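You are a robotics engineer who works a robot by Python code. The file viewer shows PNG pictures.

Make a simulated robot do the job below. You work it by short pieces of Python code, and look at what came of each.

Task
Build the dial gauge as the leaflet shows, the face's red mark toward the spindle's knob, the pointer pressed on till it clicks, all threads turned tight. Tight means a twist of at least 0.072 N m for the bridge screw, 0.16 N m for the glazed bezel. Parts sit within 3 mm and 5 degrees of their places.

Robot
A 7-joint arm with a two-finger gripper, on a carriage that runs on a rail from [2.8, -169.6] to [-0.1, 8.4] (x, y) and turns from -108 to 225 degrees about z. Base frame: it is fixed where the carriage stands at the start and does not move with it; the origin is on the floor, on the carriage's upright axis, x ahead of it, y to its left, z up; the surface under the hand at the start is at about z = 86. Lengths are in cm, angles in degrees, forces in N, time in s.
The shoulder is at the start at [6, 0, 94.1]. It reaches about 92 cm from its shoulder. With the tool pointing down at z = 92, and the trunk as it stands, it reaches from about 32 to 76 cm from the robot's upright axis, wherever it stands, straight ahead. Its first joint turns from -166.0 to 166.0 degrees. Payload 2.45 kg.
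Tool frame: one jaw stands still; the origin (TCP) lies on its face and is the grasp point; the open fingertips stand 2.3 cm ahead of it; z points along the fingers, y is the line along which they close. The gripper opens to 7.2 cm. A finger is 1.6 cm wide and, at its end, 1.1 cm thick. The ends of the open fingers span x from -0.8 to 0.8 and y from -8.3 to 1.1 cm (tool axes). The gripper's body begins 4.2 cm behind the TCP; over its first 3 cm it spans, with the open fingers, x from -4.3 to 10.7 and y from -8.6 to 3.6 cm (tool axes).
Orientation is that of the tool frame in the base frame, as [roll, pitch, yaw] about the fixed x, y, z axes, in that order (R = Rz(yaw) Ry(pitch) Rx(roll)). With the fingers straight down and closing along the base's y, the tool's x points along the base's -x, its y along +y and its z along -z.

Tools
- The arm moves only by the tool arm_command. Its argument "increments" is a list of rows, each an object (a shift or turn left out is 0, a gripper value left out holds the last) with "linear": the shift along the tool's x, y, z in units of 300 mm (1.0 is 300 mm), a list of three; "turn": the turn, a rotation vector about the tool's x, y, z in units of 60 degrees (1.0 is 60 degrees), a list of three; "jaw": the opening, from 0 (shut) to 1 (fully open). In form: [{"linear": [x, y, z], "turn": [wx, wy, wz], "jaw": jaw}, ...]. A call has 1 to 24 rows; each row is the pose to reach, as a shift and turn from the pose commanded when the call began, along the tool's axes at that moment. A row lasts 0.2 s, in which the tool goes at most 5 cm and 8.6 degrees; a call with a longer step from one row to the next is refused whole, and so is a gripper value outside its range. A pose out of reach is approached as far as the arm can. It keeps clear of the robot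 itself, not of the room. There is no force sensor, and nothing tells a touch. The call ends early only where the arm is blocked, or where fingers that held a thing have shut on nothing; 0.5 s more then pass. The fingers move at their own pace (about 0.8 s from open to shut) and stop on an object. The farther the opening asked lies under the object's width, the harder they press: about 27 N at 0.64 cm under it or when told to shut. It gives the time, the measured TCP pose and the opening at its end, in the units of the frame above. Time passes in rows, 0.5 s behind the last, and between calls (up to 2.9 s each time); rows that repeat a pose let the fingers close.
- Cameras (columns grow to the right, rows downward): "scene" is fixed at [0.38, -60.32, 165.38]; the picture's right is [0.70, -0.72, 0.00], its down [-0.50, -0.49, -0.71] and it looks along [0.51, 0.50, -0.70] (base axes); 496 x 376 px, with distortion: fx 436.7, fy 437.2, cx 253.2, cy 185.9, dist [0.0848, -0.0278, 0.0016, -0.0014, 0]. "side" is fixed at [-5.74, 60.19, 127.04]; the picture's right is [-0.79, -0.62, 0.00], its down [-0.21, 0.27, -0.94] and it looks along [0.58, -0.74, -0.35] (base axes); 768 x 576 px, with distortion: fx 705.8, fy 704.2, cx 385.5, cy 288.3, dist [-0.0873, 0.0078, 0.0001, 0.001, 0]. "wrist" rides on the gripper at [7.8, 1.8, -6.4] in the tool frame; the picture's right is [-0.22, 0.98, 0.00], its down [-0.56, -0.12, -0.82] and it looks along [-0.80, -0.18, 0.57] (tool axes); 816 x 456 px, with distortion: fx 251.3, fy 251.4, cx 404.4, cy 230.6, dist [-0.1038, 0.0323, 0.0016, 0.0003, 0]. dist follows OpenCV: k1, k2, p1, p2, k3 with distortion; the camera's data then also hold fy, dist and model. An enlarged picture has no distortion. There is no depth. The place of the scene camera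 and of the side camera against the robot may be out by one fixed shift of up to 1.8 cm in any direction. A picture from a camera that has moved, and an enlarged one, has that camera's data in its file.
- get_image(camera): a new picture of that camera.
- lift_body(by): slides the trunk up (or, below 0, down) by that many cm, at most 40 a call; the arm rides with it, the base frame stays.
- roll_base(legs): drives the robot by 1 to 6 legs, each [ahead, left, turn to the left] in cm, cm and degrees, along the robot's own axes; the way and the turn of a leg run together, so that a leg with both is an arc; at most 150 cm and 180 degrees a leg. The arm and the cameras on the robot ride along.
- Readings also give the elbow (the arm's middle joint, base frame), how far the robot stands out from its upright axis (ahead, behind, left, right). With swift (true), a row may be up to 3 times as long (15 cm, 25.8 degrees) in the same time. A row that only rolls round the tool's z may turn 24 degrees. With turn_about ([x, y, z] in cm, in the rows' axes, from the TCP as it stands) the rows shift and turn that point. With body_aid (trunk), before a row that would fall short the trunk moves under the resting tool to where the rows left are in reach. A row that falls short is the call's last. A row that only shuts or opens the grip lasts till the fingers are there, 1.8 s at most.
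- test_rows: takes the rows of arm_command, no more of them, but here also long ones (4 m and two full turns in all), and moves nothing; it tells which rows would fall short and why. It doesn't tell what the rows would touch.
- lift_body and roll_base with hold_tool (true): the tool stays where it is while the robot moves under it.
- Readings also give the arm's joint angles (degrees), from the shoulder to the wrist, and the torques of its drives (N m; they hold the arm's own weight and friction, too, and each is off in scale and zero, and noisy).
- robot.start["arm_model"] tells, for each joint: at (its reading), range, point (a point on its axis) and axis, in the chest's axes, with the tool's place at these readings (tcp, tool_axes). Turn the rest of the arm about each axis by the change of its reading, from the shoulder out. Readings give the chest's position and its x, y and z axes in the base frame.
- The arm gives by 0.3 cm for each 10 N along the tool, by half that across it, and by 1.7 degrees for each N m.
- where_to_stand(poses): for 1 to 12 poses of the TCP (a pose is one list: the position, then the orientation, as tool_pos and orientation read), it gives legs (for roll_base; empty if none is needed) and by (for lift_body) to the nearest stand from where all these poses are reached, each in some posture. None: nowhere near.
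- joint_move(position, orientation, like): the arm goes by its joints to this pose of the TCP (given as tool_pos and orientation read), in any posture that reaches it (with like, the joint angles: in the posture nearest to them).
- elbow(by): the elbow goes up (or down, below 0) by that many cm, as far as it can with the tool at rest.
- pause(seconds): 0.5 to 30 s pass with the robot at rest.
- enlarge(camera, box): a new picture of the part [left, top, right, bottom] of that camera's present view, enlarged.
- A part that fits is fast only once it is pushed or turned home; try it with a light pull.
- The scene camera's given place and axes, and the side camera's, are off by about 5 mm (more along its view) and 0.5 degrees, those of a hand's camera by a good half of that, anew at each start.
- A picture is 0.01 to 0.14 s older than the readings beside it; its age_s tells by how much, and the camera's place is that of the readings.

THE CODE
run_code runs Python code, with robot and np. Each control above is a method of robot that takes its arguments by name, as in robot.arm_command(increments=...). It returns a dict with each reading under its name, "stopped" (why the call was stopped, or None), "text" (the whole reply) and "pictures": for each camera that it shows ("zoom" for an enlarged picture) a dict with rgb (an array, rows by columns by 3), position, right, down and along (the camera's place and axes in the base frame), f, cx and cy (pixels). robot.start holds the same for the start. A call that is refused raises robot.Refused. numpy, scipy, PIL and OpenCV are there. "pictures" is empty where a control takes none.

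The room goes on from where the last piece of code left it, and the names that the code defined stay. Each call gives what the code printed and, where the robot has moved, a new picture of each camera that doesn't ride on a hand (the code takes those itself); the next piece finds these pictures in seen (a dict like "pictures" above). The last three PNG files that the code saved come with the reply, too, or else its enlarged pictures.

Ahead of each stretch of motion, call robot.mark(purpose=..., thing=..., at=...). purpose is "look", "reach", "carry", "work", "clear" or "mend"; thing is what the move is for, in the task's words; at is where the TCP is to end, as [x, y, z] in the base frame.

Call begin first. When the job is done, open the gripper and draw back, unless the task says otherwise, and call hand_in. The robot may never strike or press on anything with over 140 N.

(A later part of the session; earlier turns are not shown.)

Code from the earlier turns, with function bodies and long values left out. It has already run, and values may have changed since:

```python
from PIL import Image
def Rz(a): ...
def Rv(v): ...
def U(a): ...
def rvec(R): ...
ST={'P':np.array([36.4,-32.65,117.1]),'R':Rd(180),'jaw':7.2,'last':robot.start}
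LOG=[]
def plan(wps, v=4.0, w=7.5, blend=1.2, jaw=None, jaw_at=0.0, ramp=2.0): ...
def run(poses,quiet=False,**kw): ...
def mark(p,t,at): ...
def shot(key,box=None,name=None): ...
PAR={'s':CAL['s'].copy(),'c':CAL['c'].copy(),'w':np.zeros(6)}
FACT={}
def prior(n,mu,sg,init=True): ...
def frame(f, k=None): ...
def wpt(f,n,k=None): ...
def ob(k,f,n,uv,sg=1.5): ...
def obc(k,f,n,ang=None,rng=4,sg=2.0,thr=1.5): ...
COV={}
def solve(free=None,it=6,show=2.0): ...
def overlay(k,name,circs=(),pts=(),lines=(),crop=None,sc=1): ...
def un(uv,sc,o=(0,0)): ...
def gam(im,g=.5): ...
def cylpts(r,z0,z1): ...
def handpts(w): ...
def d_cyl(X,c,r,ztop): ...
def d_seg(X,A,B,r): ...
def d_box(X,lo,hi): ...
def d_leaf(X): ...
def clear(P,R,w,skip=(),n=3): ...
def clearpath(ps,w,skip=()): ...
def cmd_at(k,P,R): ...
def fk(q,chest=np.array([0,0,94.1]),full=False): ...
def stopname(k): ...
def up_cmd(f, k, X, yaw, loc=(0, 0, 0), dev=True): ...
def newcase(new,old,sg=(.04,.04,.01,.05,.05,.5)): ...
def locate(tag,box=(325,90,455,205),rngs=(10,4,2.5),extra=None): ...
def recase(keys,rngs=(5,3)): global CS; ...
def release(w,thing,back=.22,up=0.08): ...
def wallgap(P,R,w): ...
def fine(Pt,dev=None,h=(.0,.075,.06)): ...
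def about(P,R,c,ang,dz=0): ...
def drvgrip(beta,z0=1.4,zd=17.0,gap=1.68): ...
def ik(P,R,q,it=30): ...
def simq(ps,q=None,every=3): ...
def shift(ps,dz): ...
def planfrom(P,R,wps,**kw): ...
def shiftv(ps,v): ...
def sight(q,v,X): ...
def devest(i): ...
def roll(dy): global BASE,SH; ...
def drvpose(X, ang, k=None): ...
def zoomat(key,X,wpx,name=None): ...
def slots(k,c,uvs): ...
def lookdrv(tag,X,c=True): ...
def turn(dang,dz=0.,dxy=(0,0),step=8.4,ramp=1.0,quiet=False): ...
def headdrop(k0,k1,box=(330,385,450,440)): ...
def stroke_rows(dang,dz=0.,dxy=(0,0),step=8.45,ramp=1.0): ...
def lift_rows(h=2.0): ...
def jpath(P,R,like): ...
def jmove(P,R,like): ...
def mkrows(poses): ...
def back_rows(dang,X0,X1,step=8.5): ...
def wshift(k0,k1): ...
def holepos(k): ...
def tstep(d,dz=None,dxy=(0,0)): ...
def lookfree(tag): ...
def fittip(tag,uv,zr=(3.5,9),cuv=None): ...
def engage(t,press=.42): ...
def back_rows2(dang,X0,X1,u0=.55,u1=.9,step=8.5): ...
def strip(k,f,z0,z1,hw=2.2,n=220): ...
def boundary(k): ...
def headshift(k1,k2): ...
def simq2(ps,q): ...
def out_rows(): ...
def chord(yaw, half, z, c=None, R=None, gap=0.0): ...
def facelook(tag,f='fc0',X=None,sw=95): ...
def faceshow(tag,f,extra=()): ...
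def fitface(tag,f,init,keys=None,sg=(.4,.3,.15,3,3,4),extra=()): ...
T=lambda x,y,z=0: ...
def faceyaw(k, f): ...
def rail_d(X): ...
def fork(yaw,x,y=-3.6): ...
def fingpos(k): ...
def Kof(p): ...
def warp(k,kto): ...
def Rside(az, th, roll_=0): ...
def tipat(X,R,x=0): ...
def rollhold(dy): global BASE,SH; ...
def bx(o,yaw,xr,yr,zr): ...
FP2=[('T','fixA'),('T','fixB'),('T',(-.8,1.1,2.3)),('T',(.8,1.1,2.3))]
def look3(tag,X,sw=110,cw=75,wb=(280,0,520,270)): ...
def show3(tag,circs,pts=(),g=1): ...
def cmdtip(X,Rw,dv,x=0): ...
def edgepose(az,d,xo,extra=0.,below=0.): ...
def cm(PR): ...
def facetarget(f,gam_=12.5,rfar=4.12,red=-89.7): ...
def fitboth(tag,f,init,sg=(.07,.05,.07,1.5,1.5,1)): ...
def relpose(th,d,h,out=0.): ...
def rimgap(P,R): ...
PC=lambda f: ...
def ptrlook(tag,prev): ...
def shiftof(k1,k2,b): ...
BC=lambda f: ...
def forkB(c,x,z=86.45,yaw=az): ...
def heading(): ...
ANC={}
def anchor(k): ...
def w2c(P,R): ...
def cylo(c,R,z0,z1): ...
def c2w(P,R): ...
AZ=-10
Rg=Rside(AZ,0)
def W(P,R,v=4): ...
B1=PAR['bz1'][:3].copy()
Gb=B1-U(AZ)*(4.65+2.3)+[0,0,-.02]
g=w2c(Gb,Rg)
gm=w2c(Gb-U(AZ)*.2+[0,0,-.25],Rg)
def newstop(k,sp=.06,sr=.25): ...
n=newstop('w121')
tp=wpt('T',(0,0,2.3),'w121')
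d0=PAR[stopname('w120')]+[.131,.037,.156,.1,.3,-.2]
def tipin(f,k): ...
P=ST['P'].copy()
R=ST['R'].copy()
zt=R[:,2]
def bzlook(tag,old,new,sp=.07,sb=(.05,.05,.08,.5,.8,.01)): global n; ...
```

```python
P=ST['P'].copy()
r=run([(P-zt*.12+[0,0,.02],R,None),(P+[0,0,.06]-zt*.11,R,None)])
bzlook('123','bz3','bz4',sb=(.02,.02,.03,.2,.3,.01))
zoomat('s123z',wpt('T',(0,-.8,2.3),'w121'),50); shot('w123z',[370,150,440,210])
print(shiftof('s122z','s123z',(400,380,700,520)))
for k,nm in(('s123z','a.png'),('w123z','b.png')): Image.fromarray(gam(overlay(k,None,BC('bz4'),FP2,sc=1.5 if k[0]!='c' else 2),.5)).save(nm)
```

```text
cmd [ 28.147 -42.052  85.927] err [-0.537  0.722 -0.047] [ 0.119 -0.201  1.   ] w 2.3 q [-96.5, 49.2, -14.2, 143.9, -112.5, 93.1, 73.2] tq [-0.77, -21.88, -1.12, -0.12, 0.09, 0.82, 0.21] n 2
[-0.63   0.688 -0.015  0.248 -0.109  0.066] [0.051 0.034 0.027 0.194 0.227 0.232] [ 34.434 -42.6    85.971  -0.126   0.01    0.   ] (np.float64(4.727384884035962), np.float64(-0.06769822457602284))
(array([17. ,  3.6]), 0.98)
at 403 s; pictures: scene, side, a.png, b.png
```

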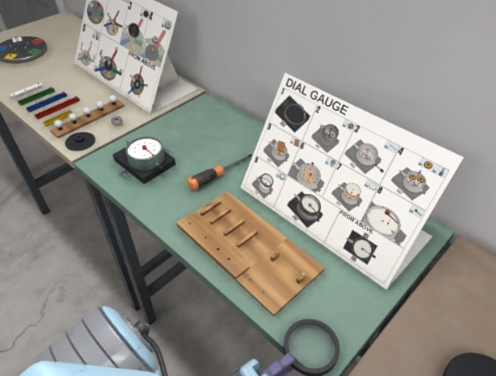

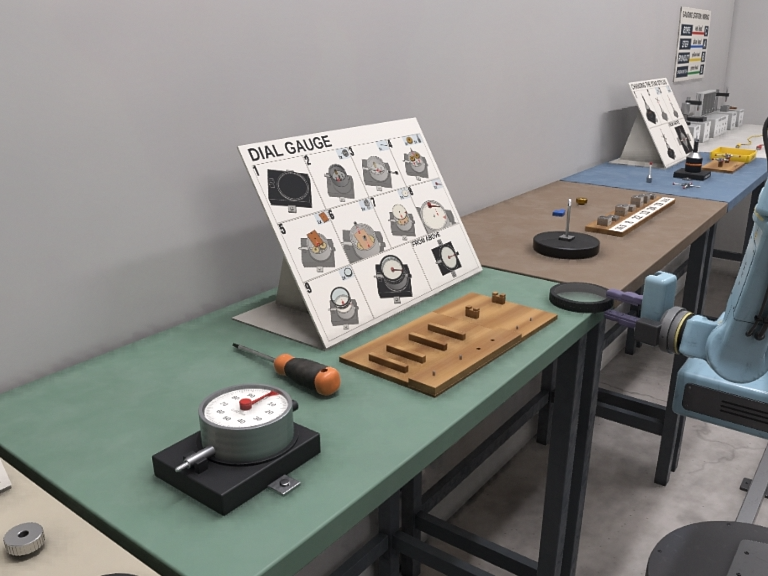

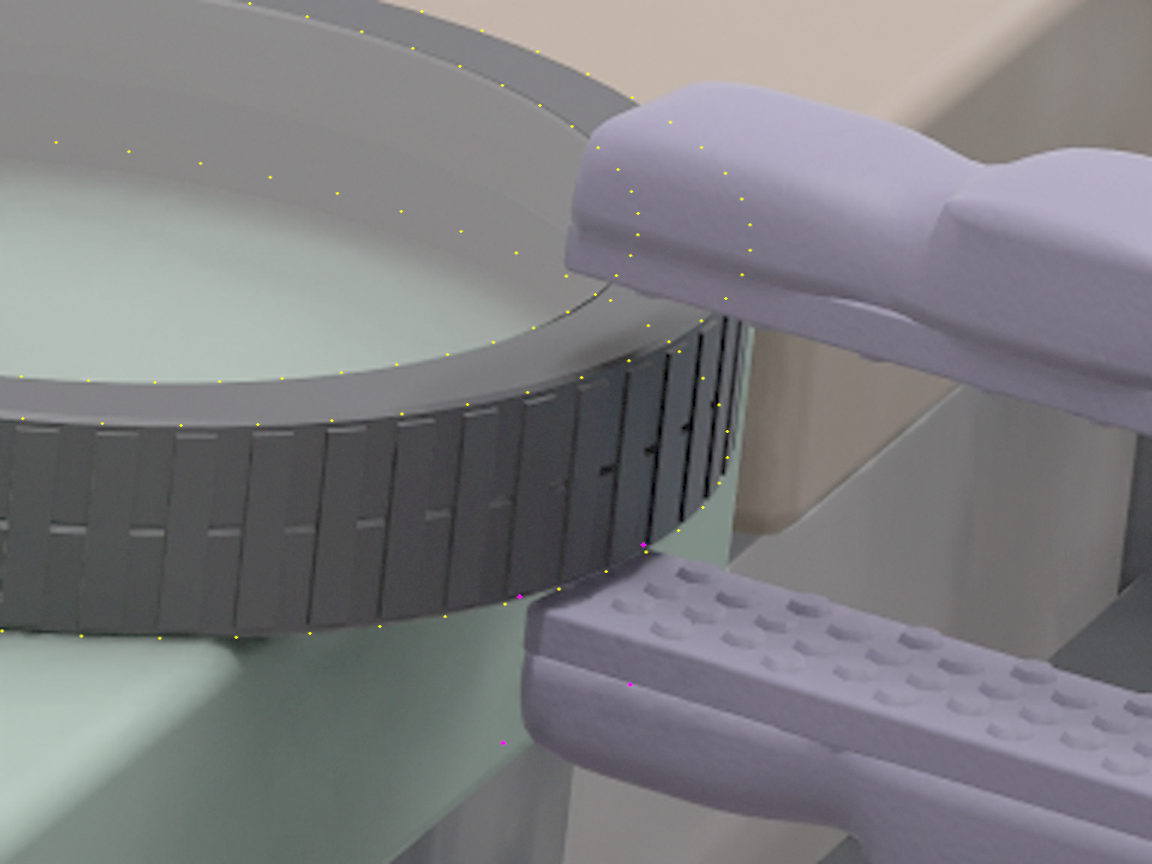

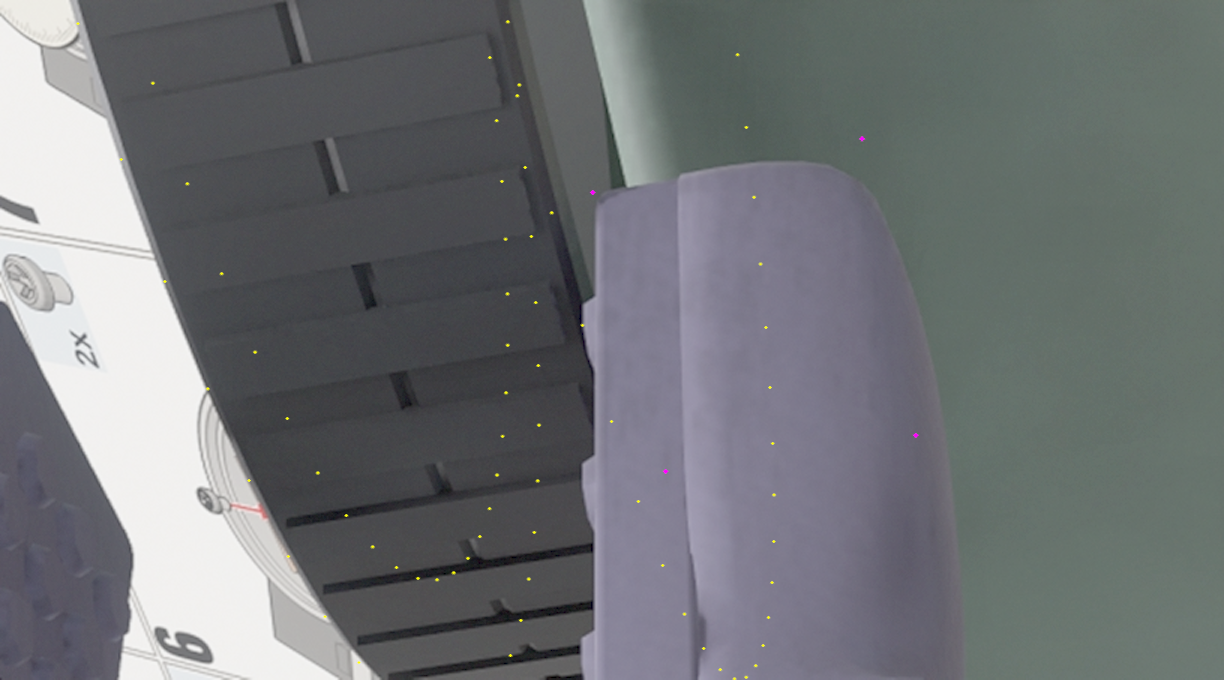

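```python
ob('s123z','T','fixB',un((526,603),1.5),sg=2)
shot('c123z',[270,337,320,375]); 
for c in('bzo','bzi'): obc('s123z','bz4',c,ang=np.arange(90,150,3.),rng=5)
obc('s123z','bz4','bzb',ang=np.r_[np.arange(135,160,3.),np.arange(182,195,3.)],rng=5)
solve([n,'bz4']); print(PAR[n],COV[n],tipin('bz4','w123'))
Image.fromarray(gam(overlay('c123z',None,BC('bz4'),FP2+[('T',(.78,-2.33,2.3)),('T',(-.78,-2.33,2.3))],sc=2),.7)).save('a.png')
for l in LOG[-6:]: print(l[0],np.array(l[2]['tool_pos'])-l[0],l[2]['chest position'],l[2]['joint angles'])
```

```text
[-0.679  0.687 -0.039  0.131 -0.113  0.045] [0.019 0.03  0.018 0.17  0.222 0.222] (np.float64(4.778227646269007), np.float64(-0.08779804101289292))
[ 51.453 -40.819  90.95 ] [-0.693  1.149  0.1  ] [1.22, -68.05, 94.25] [-32.9, 31.4, -1.5, 97.9, -14.7, 58.8, 21.4]
[ 39.661 -40.157  88.643] [-0.591  0.837  0.117] [1.22, -68.06, 94.24] [-41.9, 23.5, -1.0, 117.8, -11.3, 45.1, 35.0]
[ 26.974 -41.655  85.221] [-0.674  0.685  0.029] [1.02, -68.08, 94.2] [-97.8, 50.5, -12.8, 143.1, -110.3, 94.0, 73.2]
[ 28.363 -42.092  86.005] [-0.543  0.722  0.185] [1.03, -68.07, 94.2] [-96.2, 49.0, -14.5, 144.1, -113.0, 92.9, 73.3]
[ 28.255 -42.072  85.866] [-0.475  0.752  0.224] [1.02, -68.07, 94.2] [-96.3, 49.3, -14.3, 143.9, -112.7, 93.0, 73.3]
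[ 28.147 -42.052  85.927] [-0.537  0.722 -0.047] [1.03, -68.07, 94.2] [-96.5, 49.2, -14.2, 143.9, -112.5, 93.1, 73.2]
at 403 s; pictures: a.png
```

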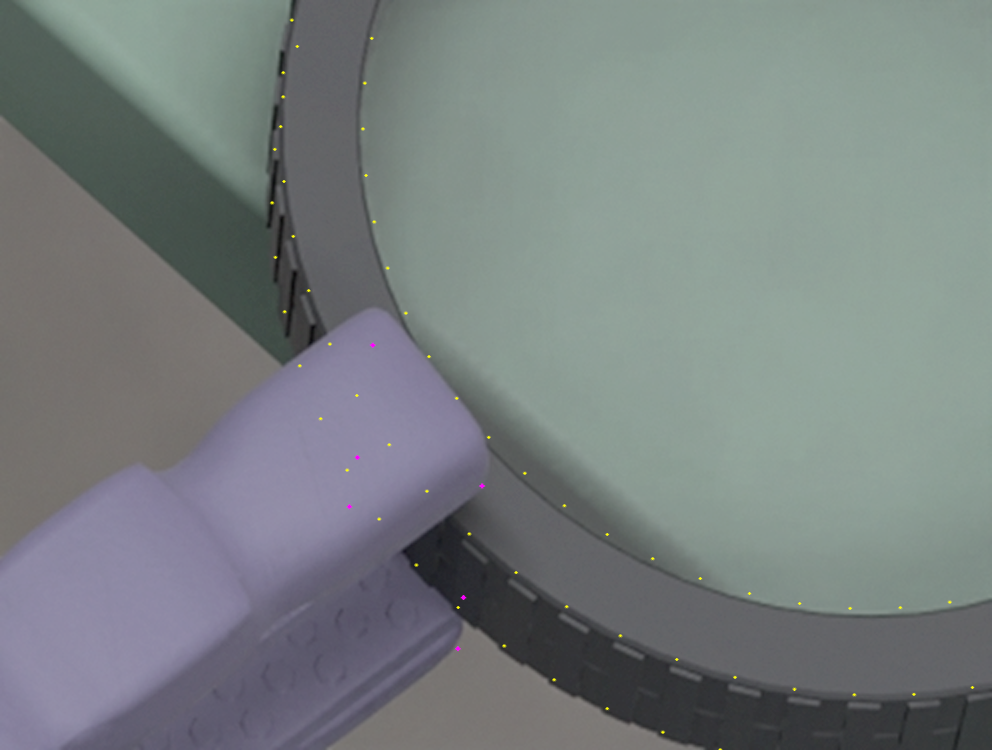

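```python
P=ST['P'].copy()
r=run([(P+zt*.09+[0,0,.03],R,None)])
bzlook('124','bz4','bz5',sb=(.02,.02,.03,.2,.3,.01))
zoomat('s124z',wpt('T',(0,-.8,2.3),'w121'),50); shot('w124z',[370,150,440,210])
s,_=shiftof('s123z','s124z',(400,380,700,520)); print(s)
ob('s124z','T','fixB',un((526,603),1.5)+s,sg=2)
for c in('bzo','bzi'): obc('s124z','bz5',c,ang=np.arange(90,150,3.),rng=5)
solve([n,'bz5']); print(PAR[n],COV[n],tipin('bz5','w124'))
for k,nm in(('s124z','a.png'),('w124z','b.png')): Image.fromarray(gam(overlay(k,None,BC('bz5'),FP2,sc=1.5 if k[0]!='c' else 2),.5)).save(nm)
```

```text
cmd [ 28.235 -42.069  85.956] err [-0.565  0.639  0.004] [ 0.252 -0.022  0.9  ] w 2.3 q [-96.5, 49.0, -14.2, 144.0, -112.5, 93.1, 73.1] tq [-1.22, -21.43, -1.46, 0.32, 0.08, 0.85, 0.21] n 1
[-0.707  0.707  0.005  0.212 -0.117  0.068] [0.052 0.035 0.027 0.195 0.228 0.232] [ 34.437 -42.6    85.97   -0.139   0.005   0.   ] (np.float64(4.719347258034511), np.float64(-0.015334318349750615))
[-0.3 -4.3]
[-0.76   0.706 -0.023  0.107 -0.125  0.048] [0.019 0.03  0.017 0.171 0.223 0.222] (np.float64(4.770916467514206), np.float64(-0.03513706535128933))
at 404 s; pictures: scene, side, a.png, b.png
```

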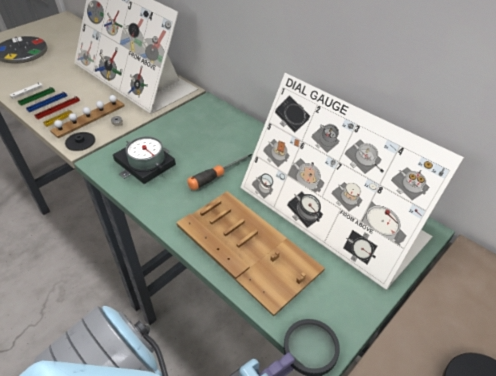

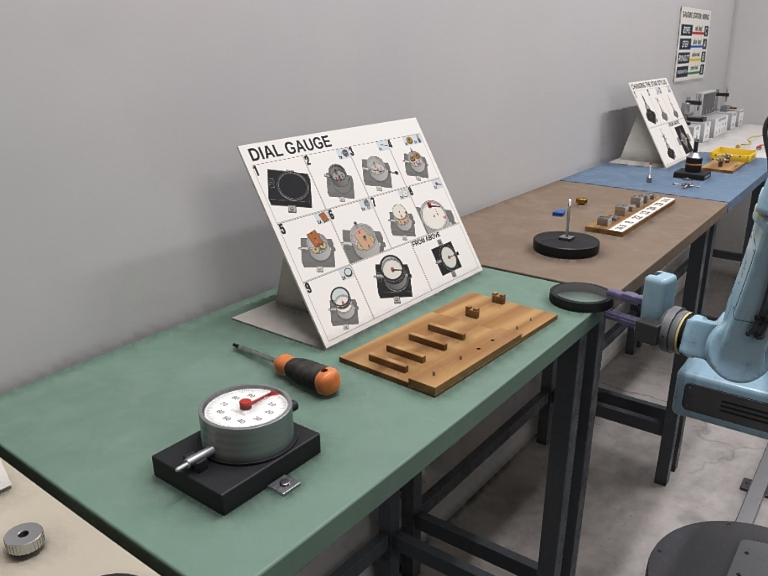

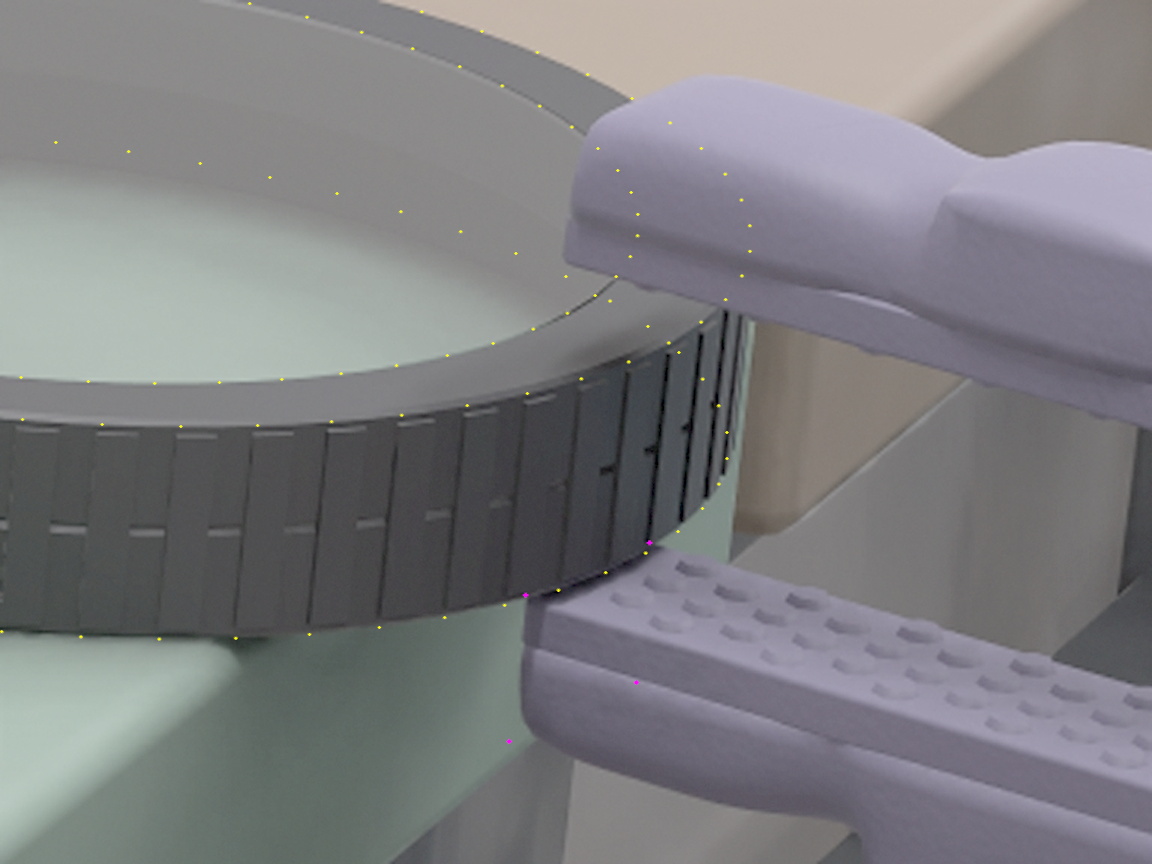

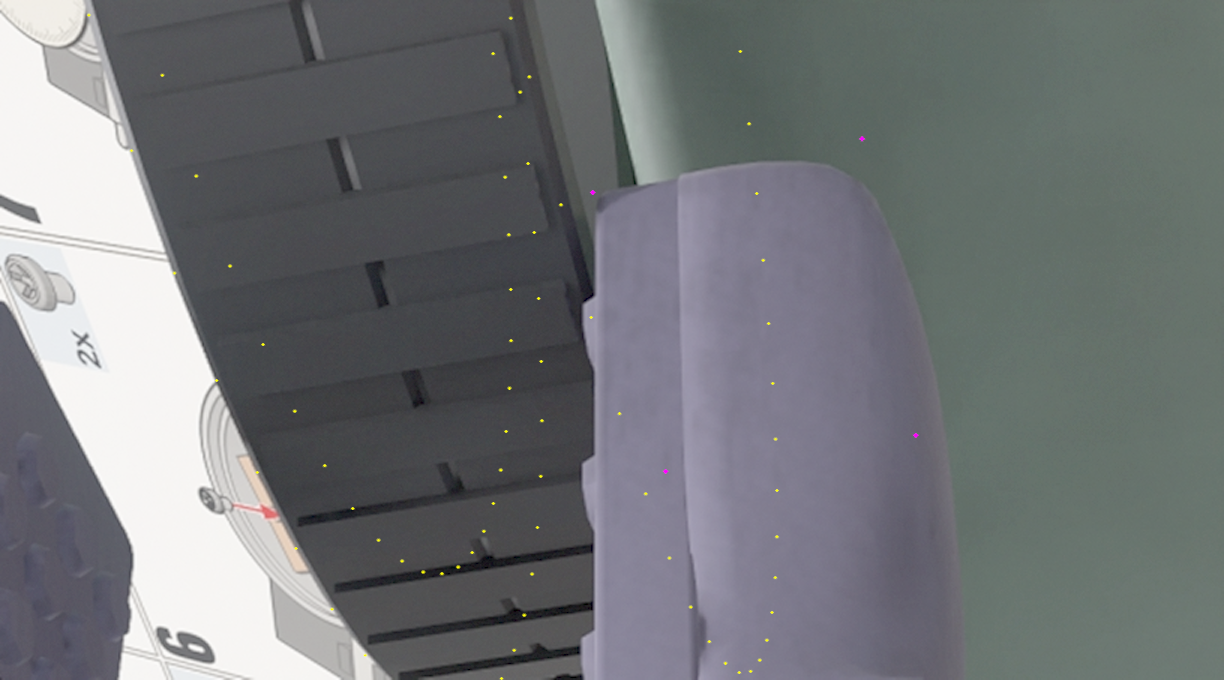

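```python
P=ST['P'].copy()
r=run([(P+zt*.06+[0,0,-.02],R,None)])
bzlook('125','bz5','bz6',sb=(.02,.02,.03,.2,.3,.01))
zoomat('s125z',wpt('T',(0,-.8,2.3),'w121'),50); shot('w125z',[370,150,440,210])
s,_=shiftof('s123z','s125z',(400,380,700,520)); print(s)
ob('s125z','T','fixB',un((526,603),1.5)+s,sg=2)
for c in('bzo','bzi'): obc('s125z','bz6',c,ang=np.arange(90,150,3.),rng=5)
solve([n,'bz6']); print(PAR[n],COV[n],tipin('bz6','w125'))
for k,nm in(('s125z','a.png'),('w125z','b.png')): Image.fromarray(gam(overlay(k,None,BC('bz6'),FP2,sc=1.5 if k[0]!='c' else 2),.5)).save(nm)
```

```text
cmd [ 28.294 -42.08   85.936] err [-0.554  0.83   0.174] [ 0.252 -0.022  0.9  ] w 2.3 q [-96.4, 49.0, -14.3, 143.9, -112.6, 93.0, 73.0] tq [-0.77, -21.22, -1.98, -0.89, 0.08, 0.87, 0.25] n 1
[-0.8    0.749  0.042  0.133 -0.168  0.103] [0.053 0.035 0.027 0.195 0.228 0.232] [ 34.453 -42.584  85.982  -0.108   0.137   0.   ] (np.float64(4.770284947163938), np.float64(-0.019413600934457684))
[-3.1 -8.3]
[-0.803  0.752  0.037  0.108 -0.179  0.086] [0.019 0.03  0.017 0.168 0.224 0.22 ] (np.float64(4.774021027491951), np.float64(-0.021373341369439858))
at 404 s; pictures: scene, side, a.png, b.png
```

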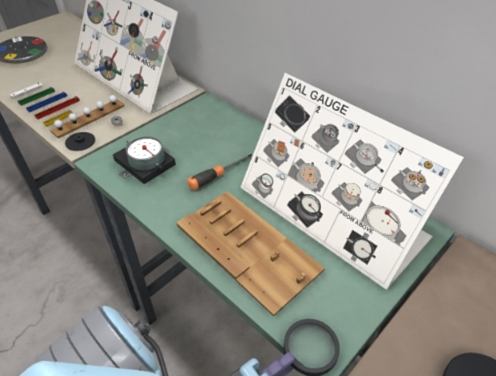

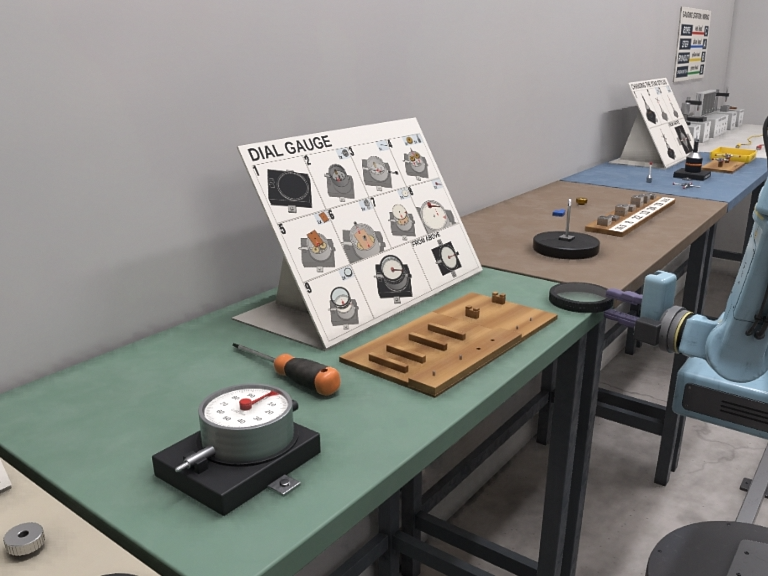

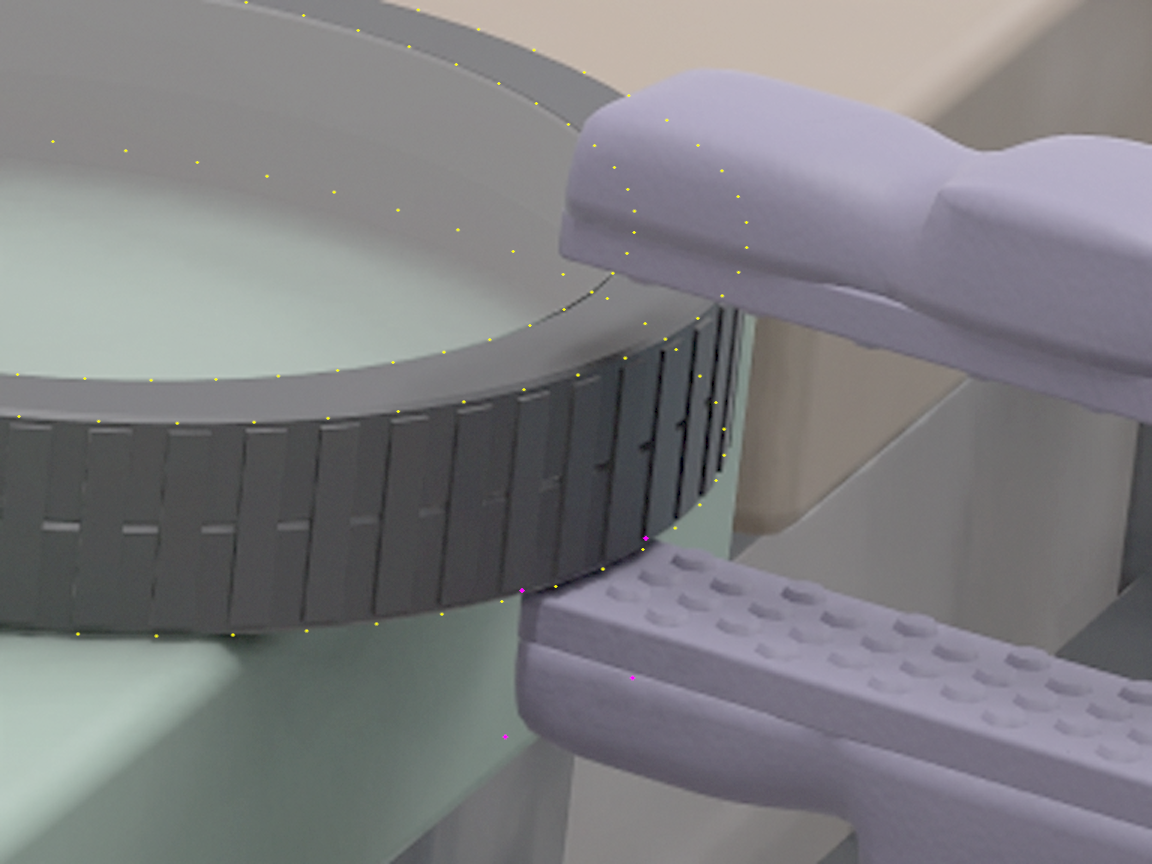

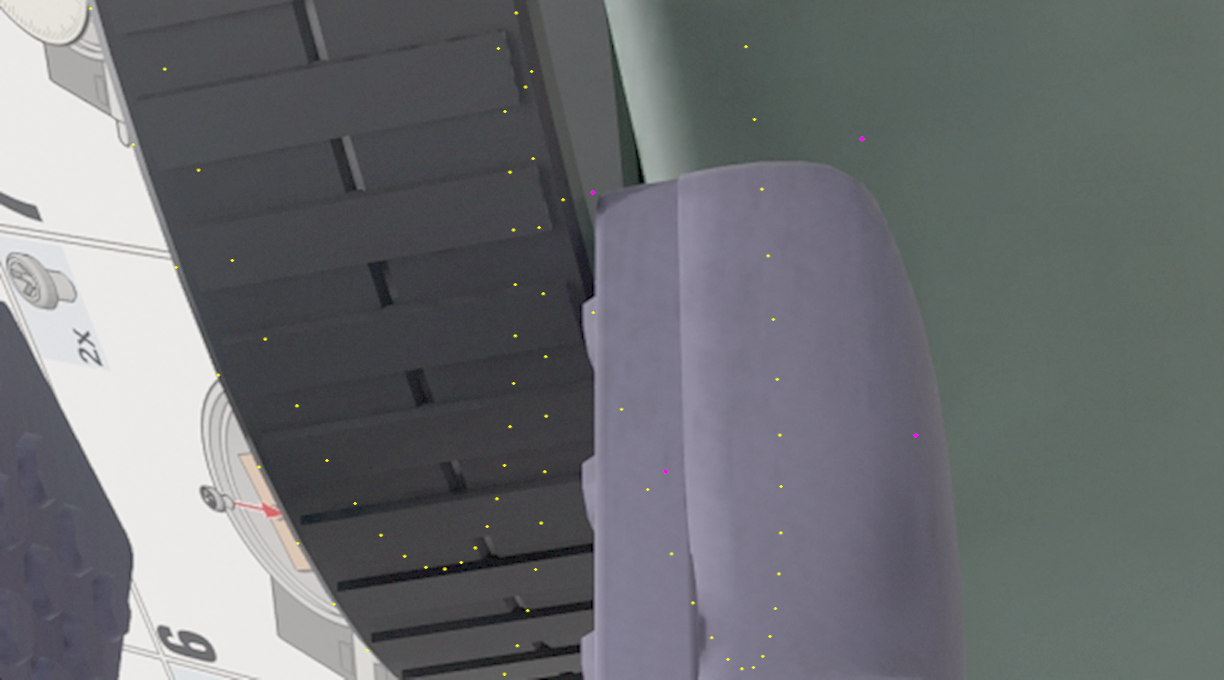

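```python
P=ST['P'].copy()
r=run([(P+[0,0,-.13],R,None),(P+zt*.06+[0,0,-.15],R,None)])
bzlook('126','bz6','bz7',sb=(.02,.02,.03,.2,.3,.01))
zoomat('s126z',wpt('T',(0,-.8,2.3),'w121'),50); shot('w126z',[370,150,440,210])
s,_=shiftof('s123z','s126z',(400,380,700,520)); print(s)
ob('s126z','T','fixB',un((526,603),1.5)+s,sg=2)
for c in('bzo','bzi'): obc('s126z','bz7',c,ang=np.arange(90,150,3.),rng=5)
solve([n,'bz7']); print(PAR[n],COV[n],tipin('bz7','w126'))
for k,nm in(('s126z','a.png'),('w126z','b.png')): Image.fromarray(gam(overlay(k,None,BC('bz7'),FP2,sc=1.5 if k[0]!='c' else 2),.5)).save(nm)
```

```text
cmd [ 28.353 -42.091  85.785] err [-0.663  0.791  0.035] [ 0.037 -0.085  0.8  ] w 2.3 q [-96.2, 49.4, -14.3, 144.0, -112.8, 93.0, 73.5] tq [-0.69, -21.16, -0.46, -0.02, 0.11, 0.75, 0.2] n 2
big ('prior', 'bz7') [ 2.017  0.678 -0.199 -0.096 -0.336  0.001]
[-0.791  0.721  0.052  0.085 -0.189  0.042] [0.049 0.034 0.026 0.195 0.226 0.232] [ 34.494 -42.571  85.975  -0.133   0.014   0.   ] (np.float64(4.734778227695845), np.float64(-0.1415963738865314))
[-14.3  -0.9]
big ('prior', 'bz7') [ 2.036  0.675 -0.263 -0.207 -0.47   0.001]
[-0.75   0.732  0.06   0.116 -0.237  0.015] [0.019 0.029 0.017 0.169 0.22  0.221] (np.float64(4.696280990909349), np.float64(-0.12598483737253074))
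at 405 s; pictures: scene, side, a.png, b.png
```

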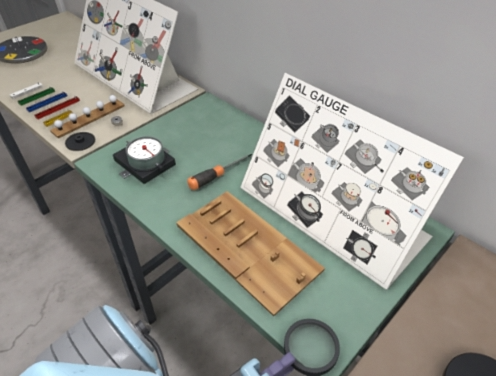

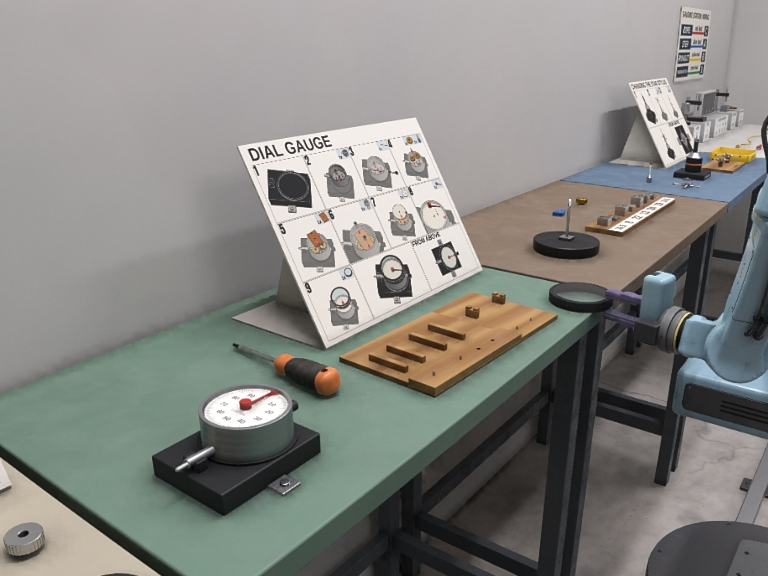

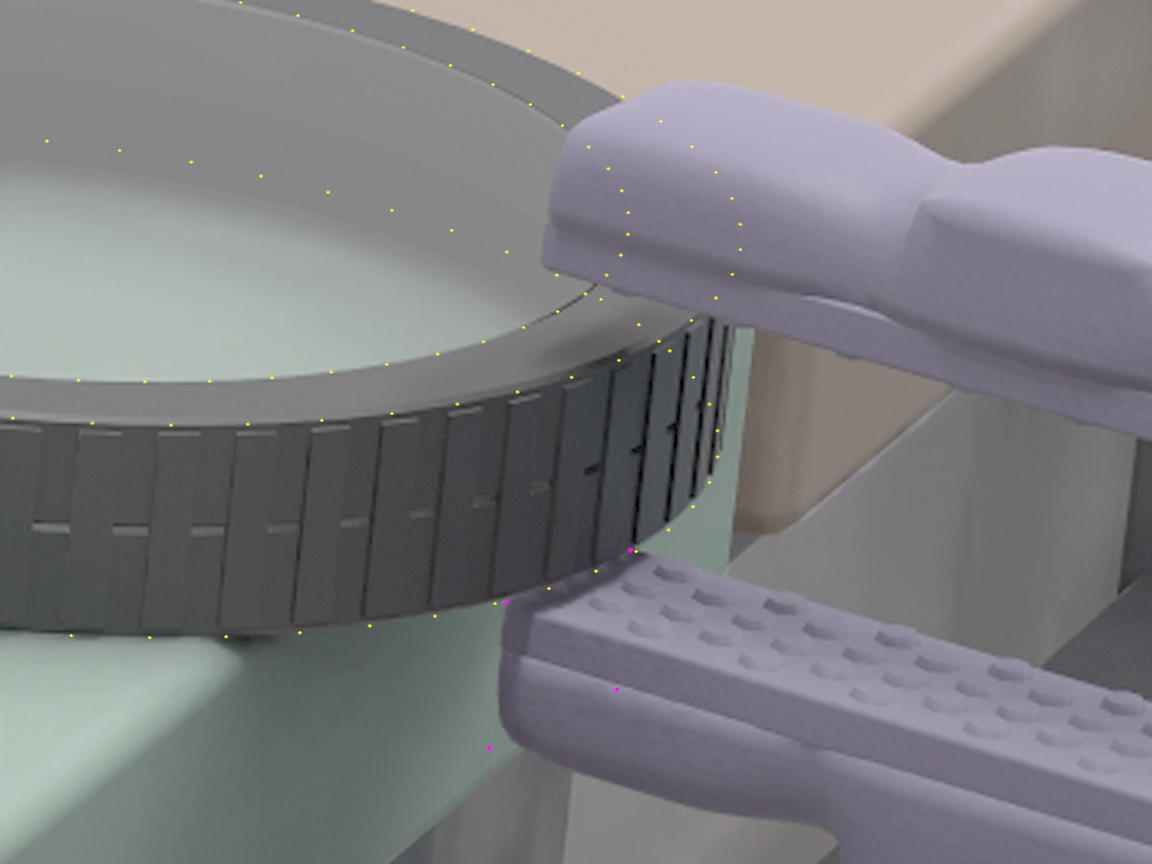

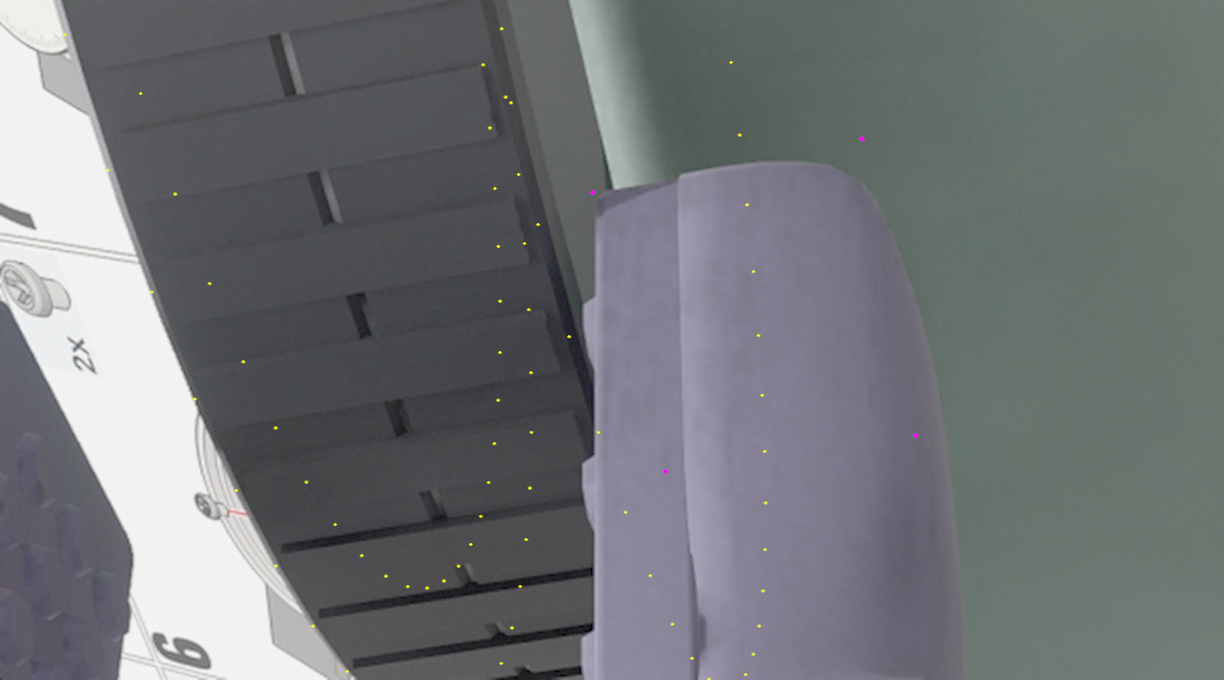

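```python
P=ST['P'].copy()+[0,0,.13]+zt*.02
r=run([(P,R,1.9),(P,R,1.5),(P,R,1.1)])
bzlook('127','bz7','bz8',sb=(.06,.06,.1,.5,1,.01))
zoomat('s127z',wpt('T',(0,-.8,2.3),'w121'),50); shot('w127z',[370,150,440,210])
s,_=shiftof('s123z','s127z',(400,380,700,520)); print(s)
ob('s127z','T','fixB',un((526,603),1.5)+s,sg=2)
for c in('bzo','bzi'): obc('s127z','bz8',c,ang=np.arange(90,150,3.),rng=5)
solve([n,'bz8']); print(PAR[n],COV[n],tipin('bz8','w127'))
for k,nm in(('s127z','a.png'),('w127z','b.png'),('s127','c.png')): Image.fromarray(gam(overlay(k,None,BC('bz8'),FP2,sc=1.5 if k[0]!='c' else 2),.5)).save(nm)
```

```text
cmd [ 28.373 -42.094  85.915] err [-0.503  0.654  0.145] [ 0.037 -0.085  0.9  ] w 1.55 q [-96.2, 49.2, -14.4, 144.1, -113.0, 93.0, 73.5] tq [-0.66, -21.58, -0.8, 0.29, 0.14, 0.76, 0.27] n 3
[-0.699  0.667  0.034  0.083 -0.195 -0.074] [0.05  0.035 0.027 0.194 0.226 0.232] [ 34.597 -42.601  86.023  -0.12   -0.784   0.   ] (np.float64(4.723102236603939), np.float64(-0.012555331784707652))
[-17.  -13.7]
[-0.693  0.665  0.031  0.087 -0.203 -0.074] [0.019 0.03  0.017 0.168 0.22  0.221] (np.float64(4.716358631656196), np.float64(-0.008912459392776875))
at 406 s; pictures: scene, side, a.png, b.png, c.png
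```

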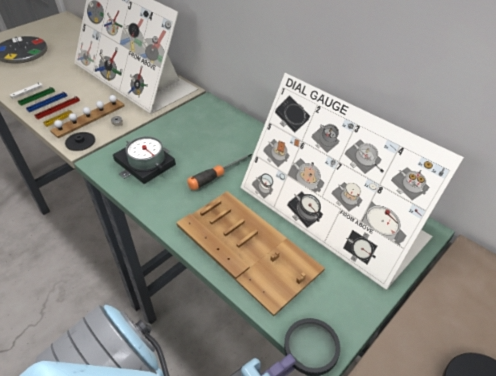

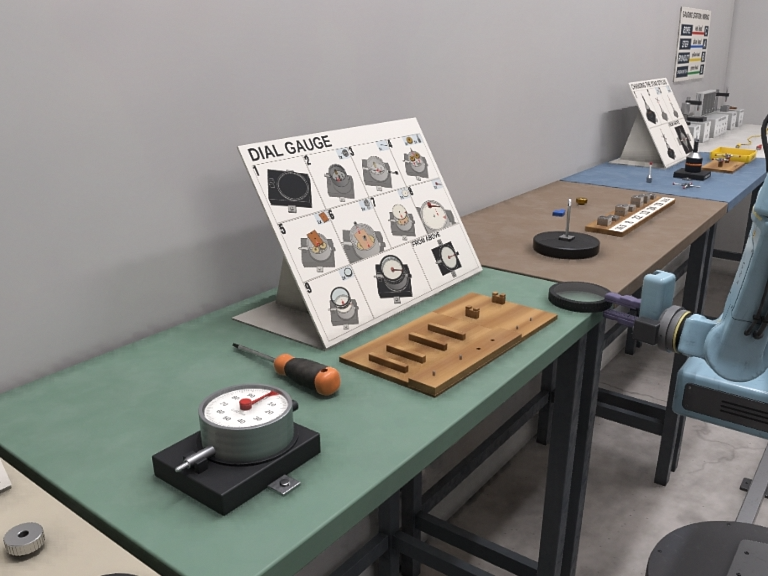

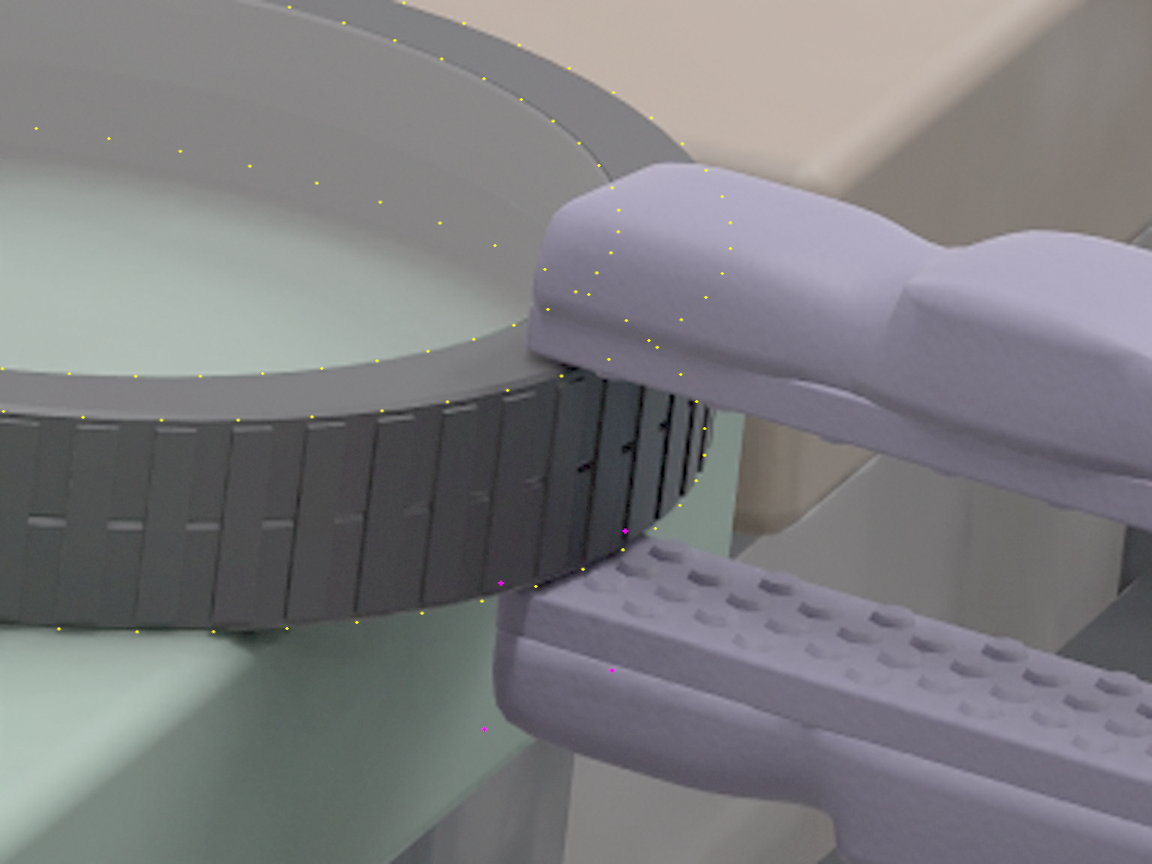

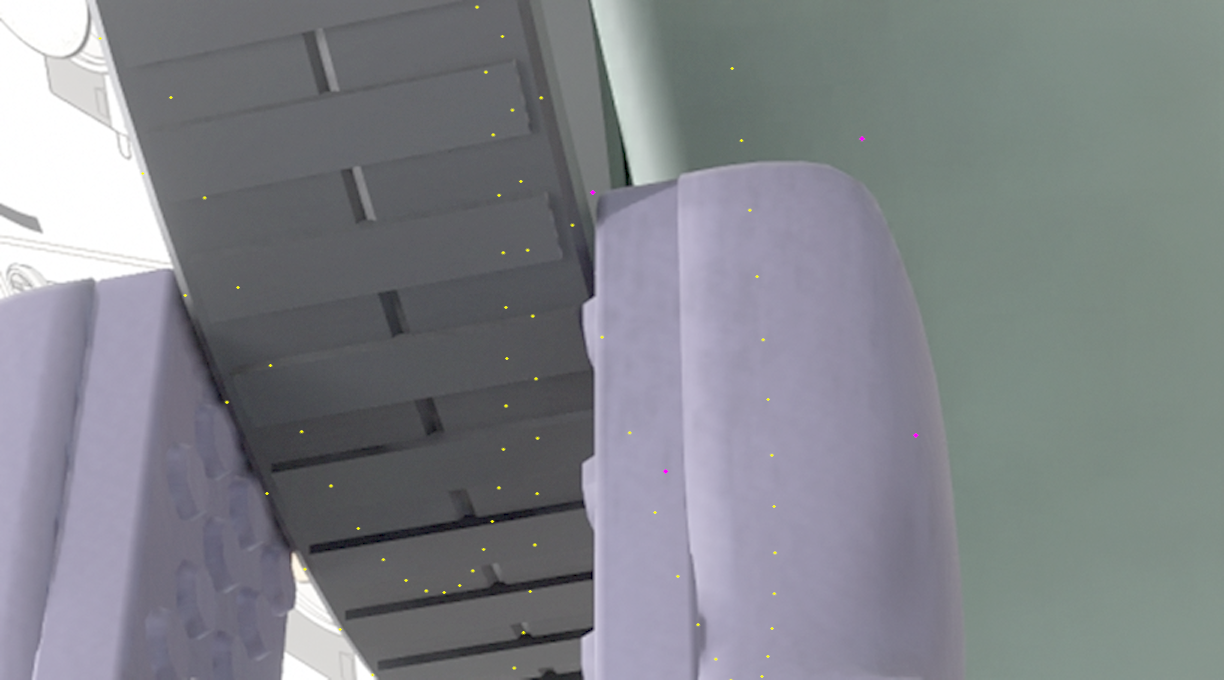

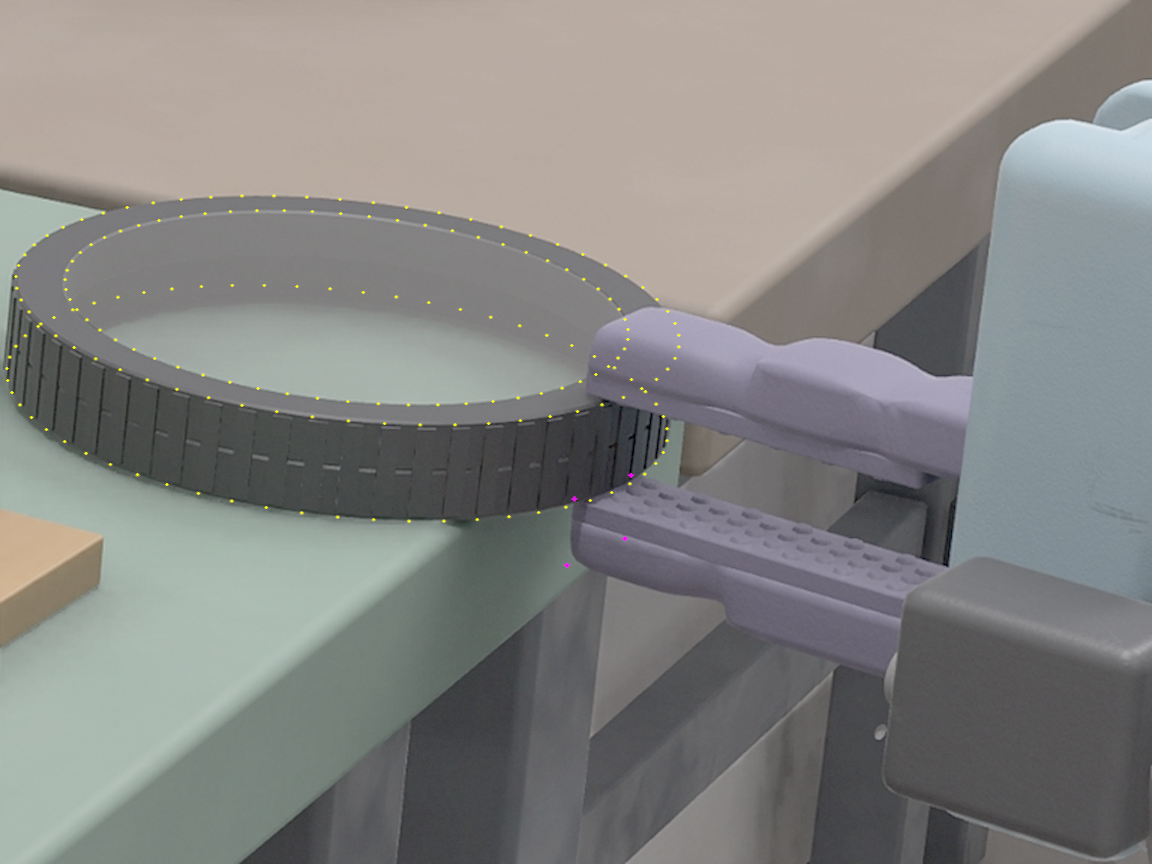

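```python
mark('carry','glazed bezel',[36.1,21.2,91.5])
P=ST['P'].copy()
r=run(plan([(P+[0,0,.7],None,.5),(P+[.3,0,1.5],None,.6)],ramp=1.5))
shot('w128',[260,0,500,230]); shot('w128z',[370,150,440,210]); zoomat('s128',Gb+U(AZ)*3+[0,0,.7],130)
print(shiftof('w127z','w128z',(110,40,330,200)),shiftof('w127','w128',(350,75,395,130)))
for k,nm in(('s128','a.png'),('w128','b.png')): Image.fromarray(gam(overlay(k,None,[],[],sc=1.5),.6)).save(nm)
```

```text
cmd [ 28.673 -42.094  87.415] err [-0.573  0.654  0.135] [ 0.136 -0.103  1.   ] w 1.55 q [-96.5, 46.5, -15.5, 144.6, -113.6, 93.0, 71.2] tq [-0.41, -21.66, -1.51, 0.11, 0.0, 0.91, 0.23] n 5
(array([0.1, 0.1]), 0.97) (array([ 0.2, -0. ]), 0.99)
at 407 s; pictures: scene, side, a.png, b.png
```

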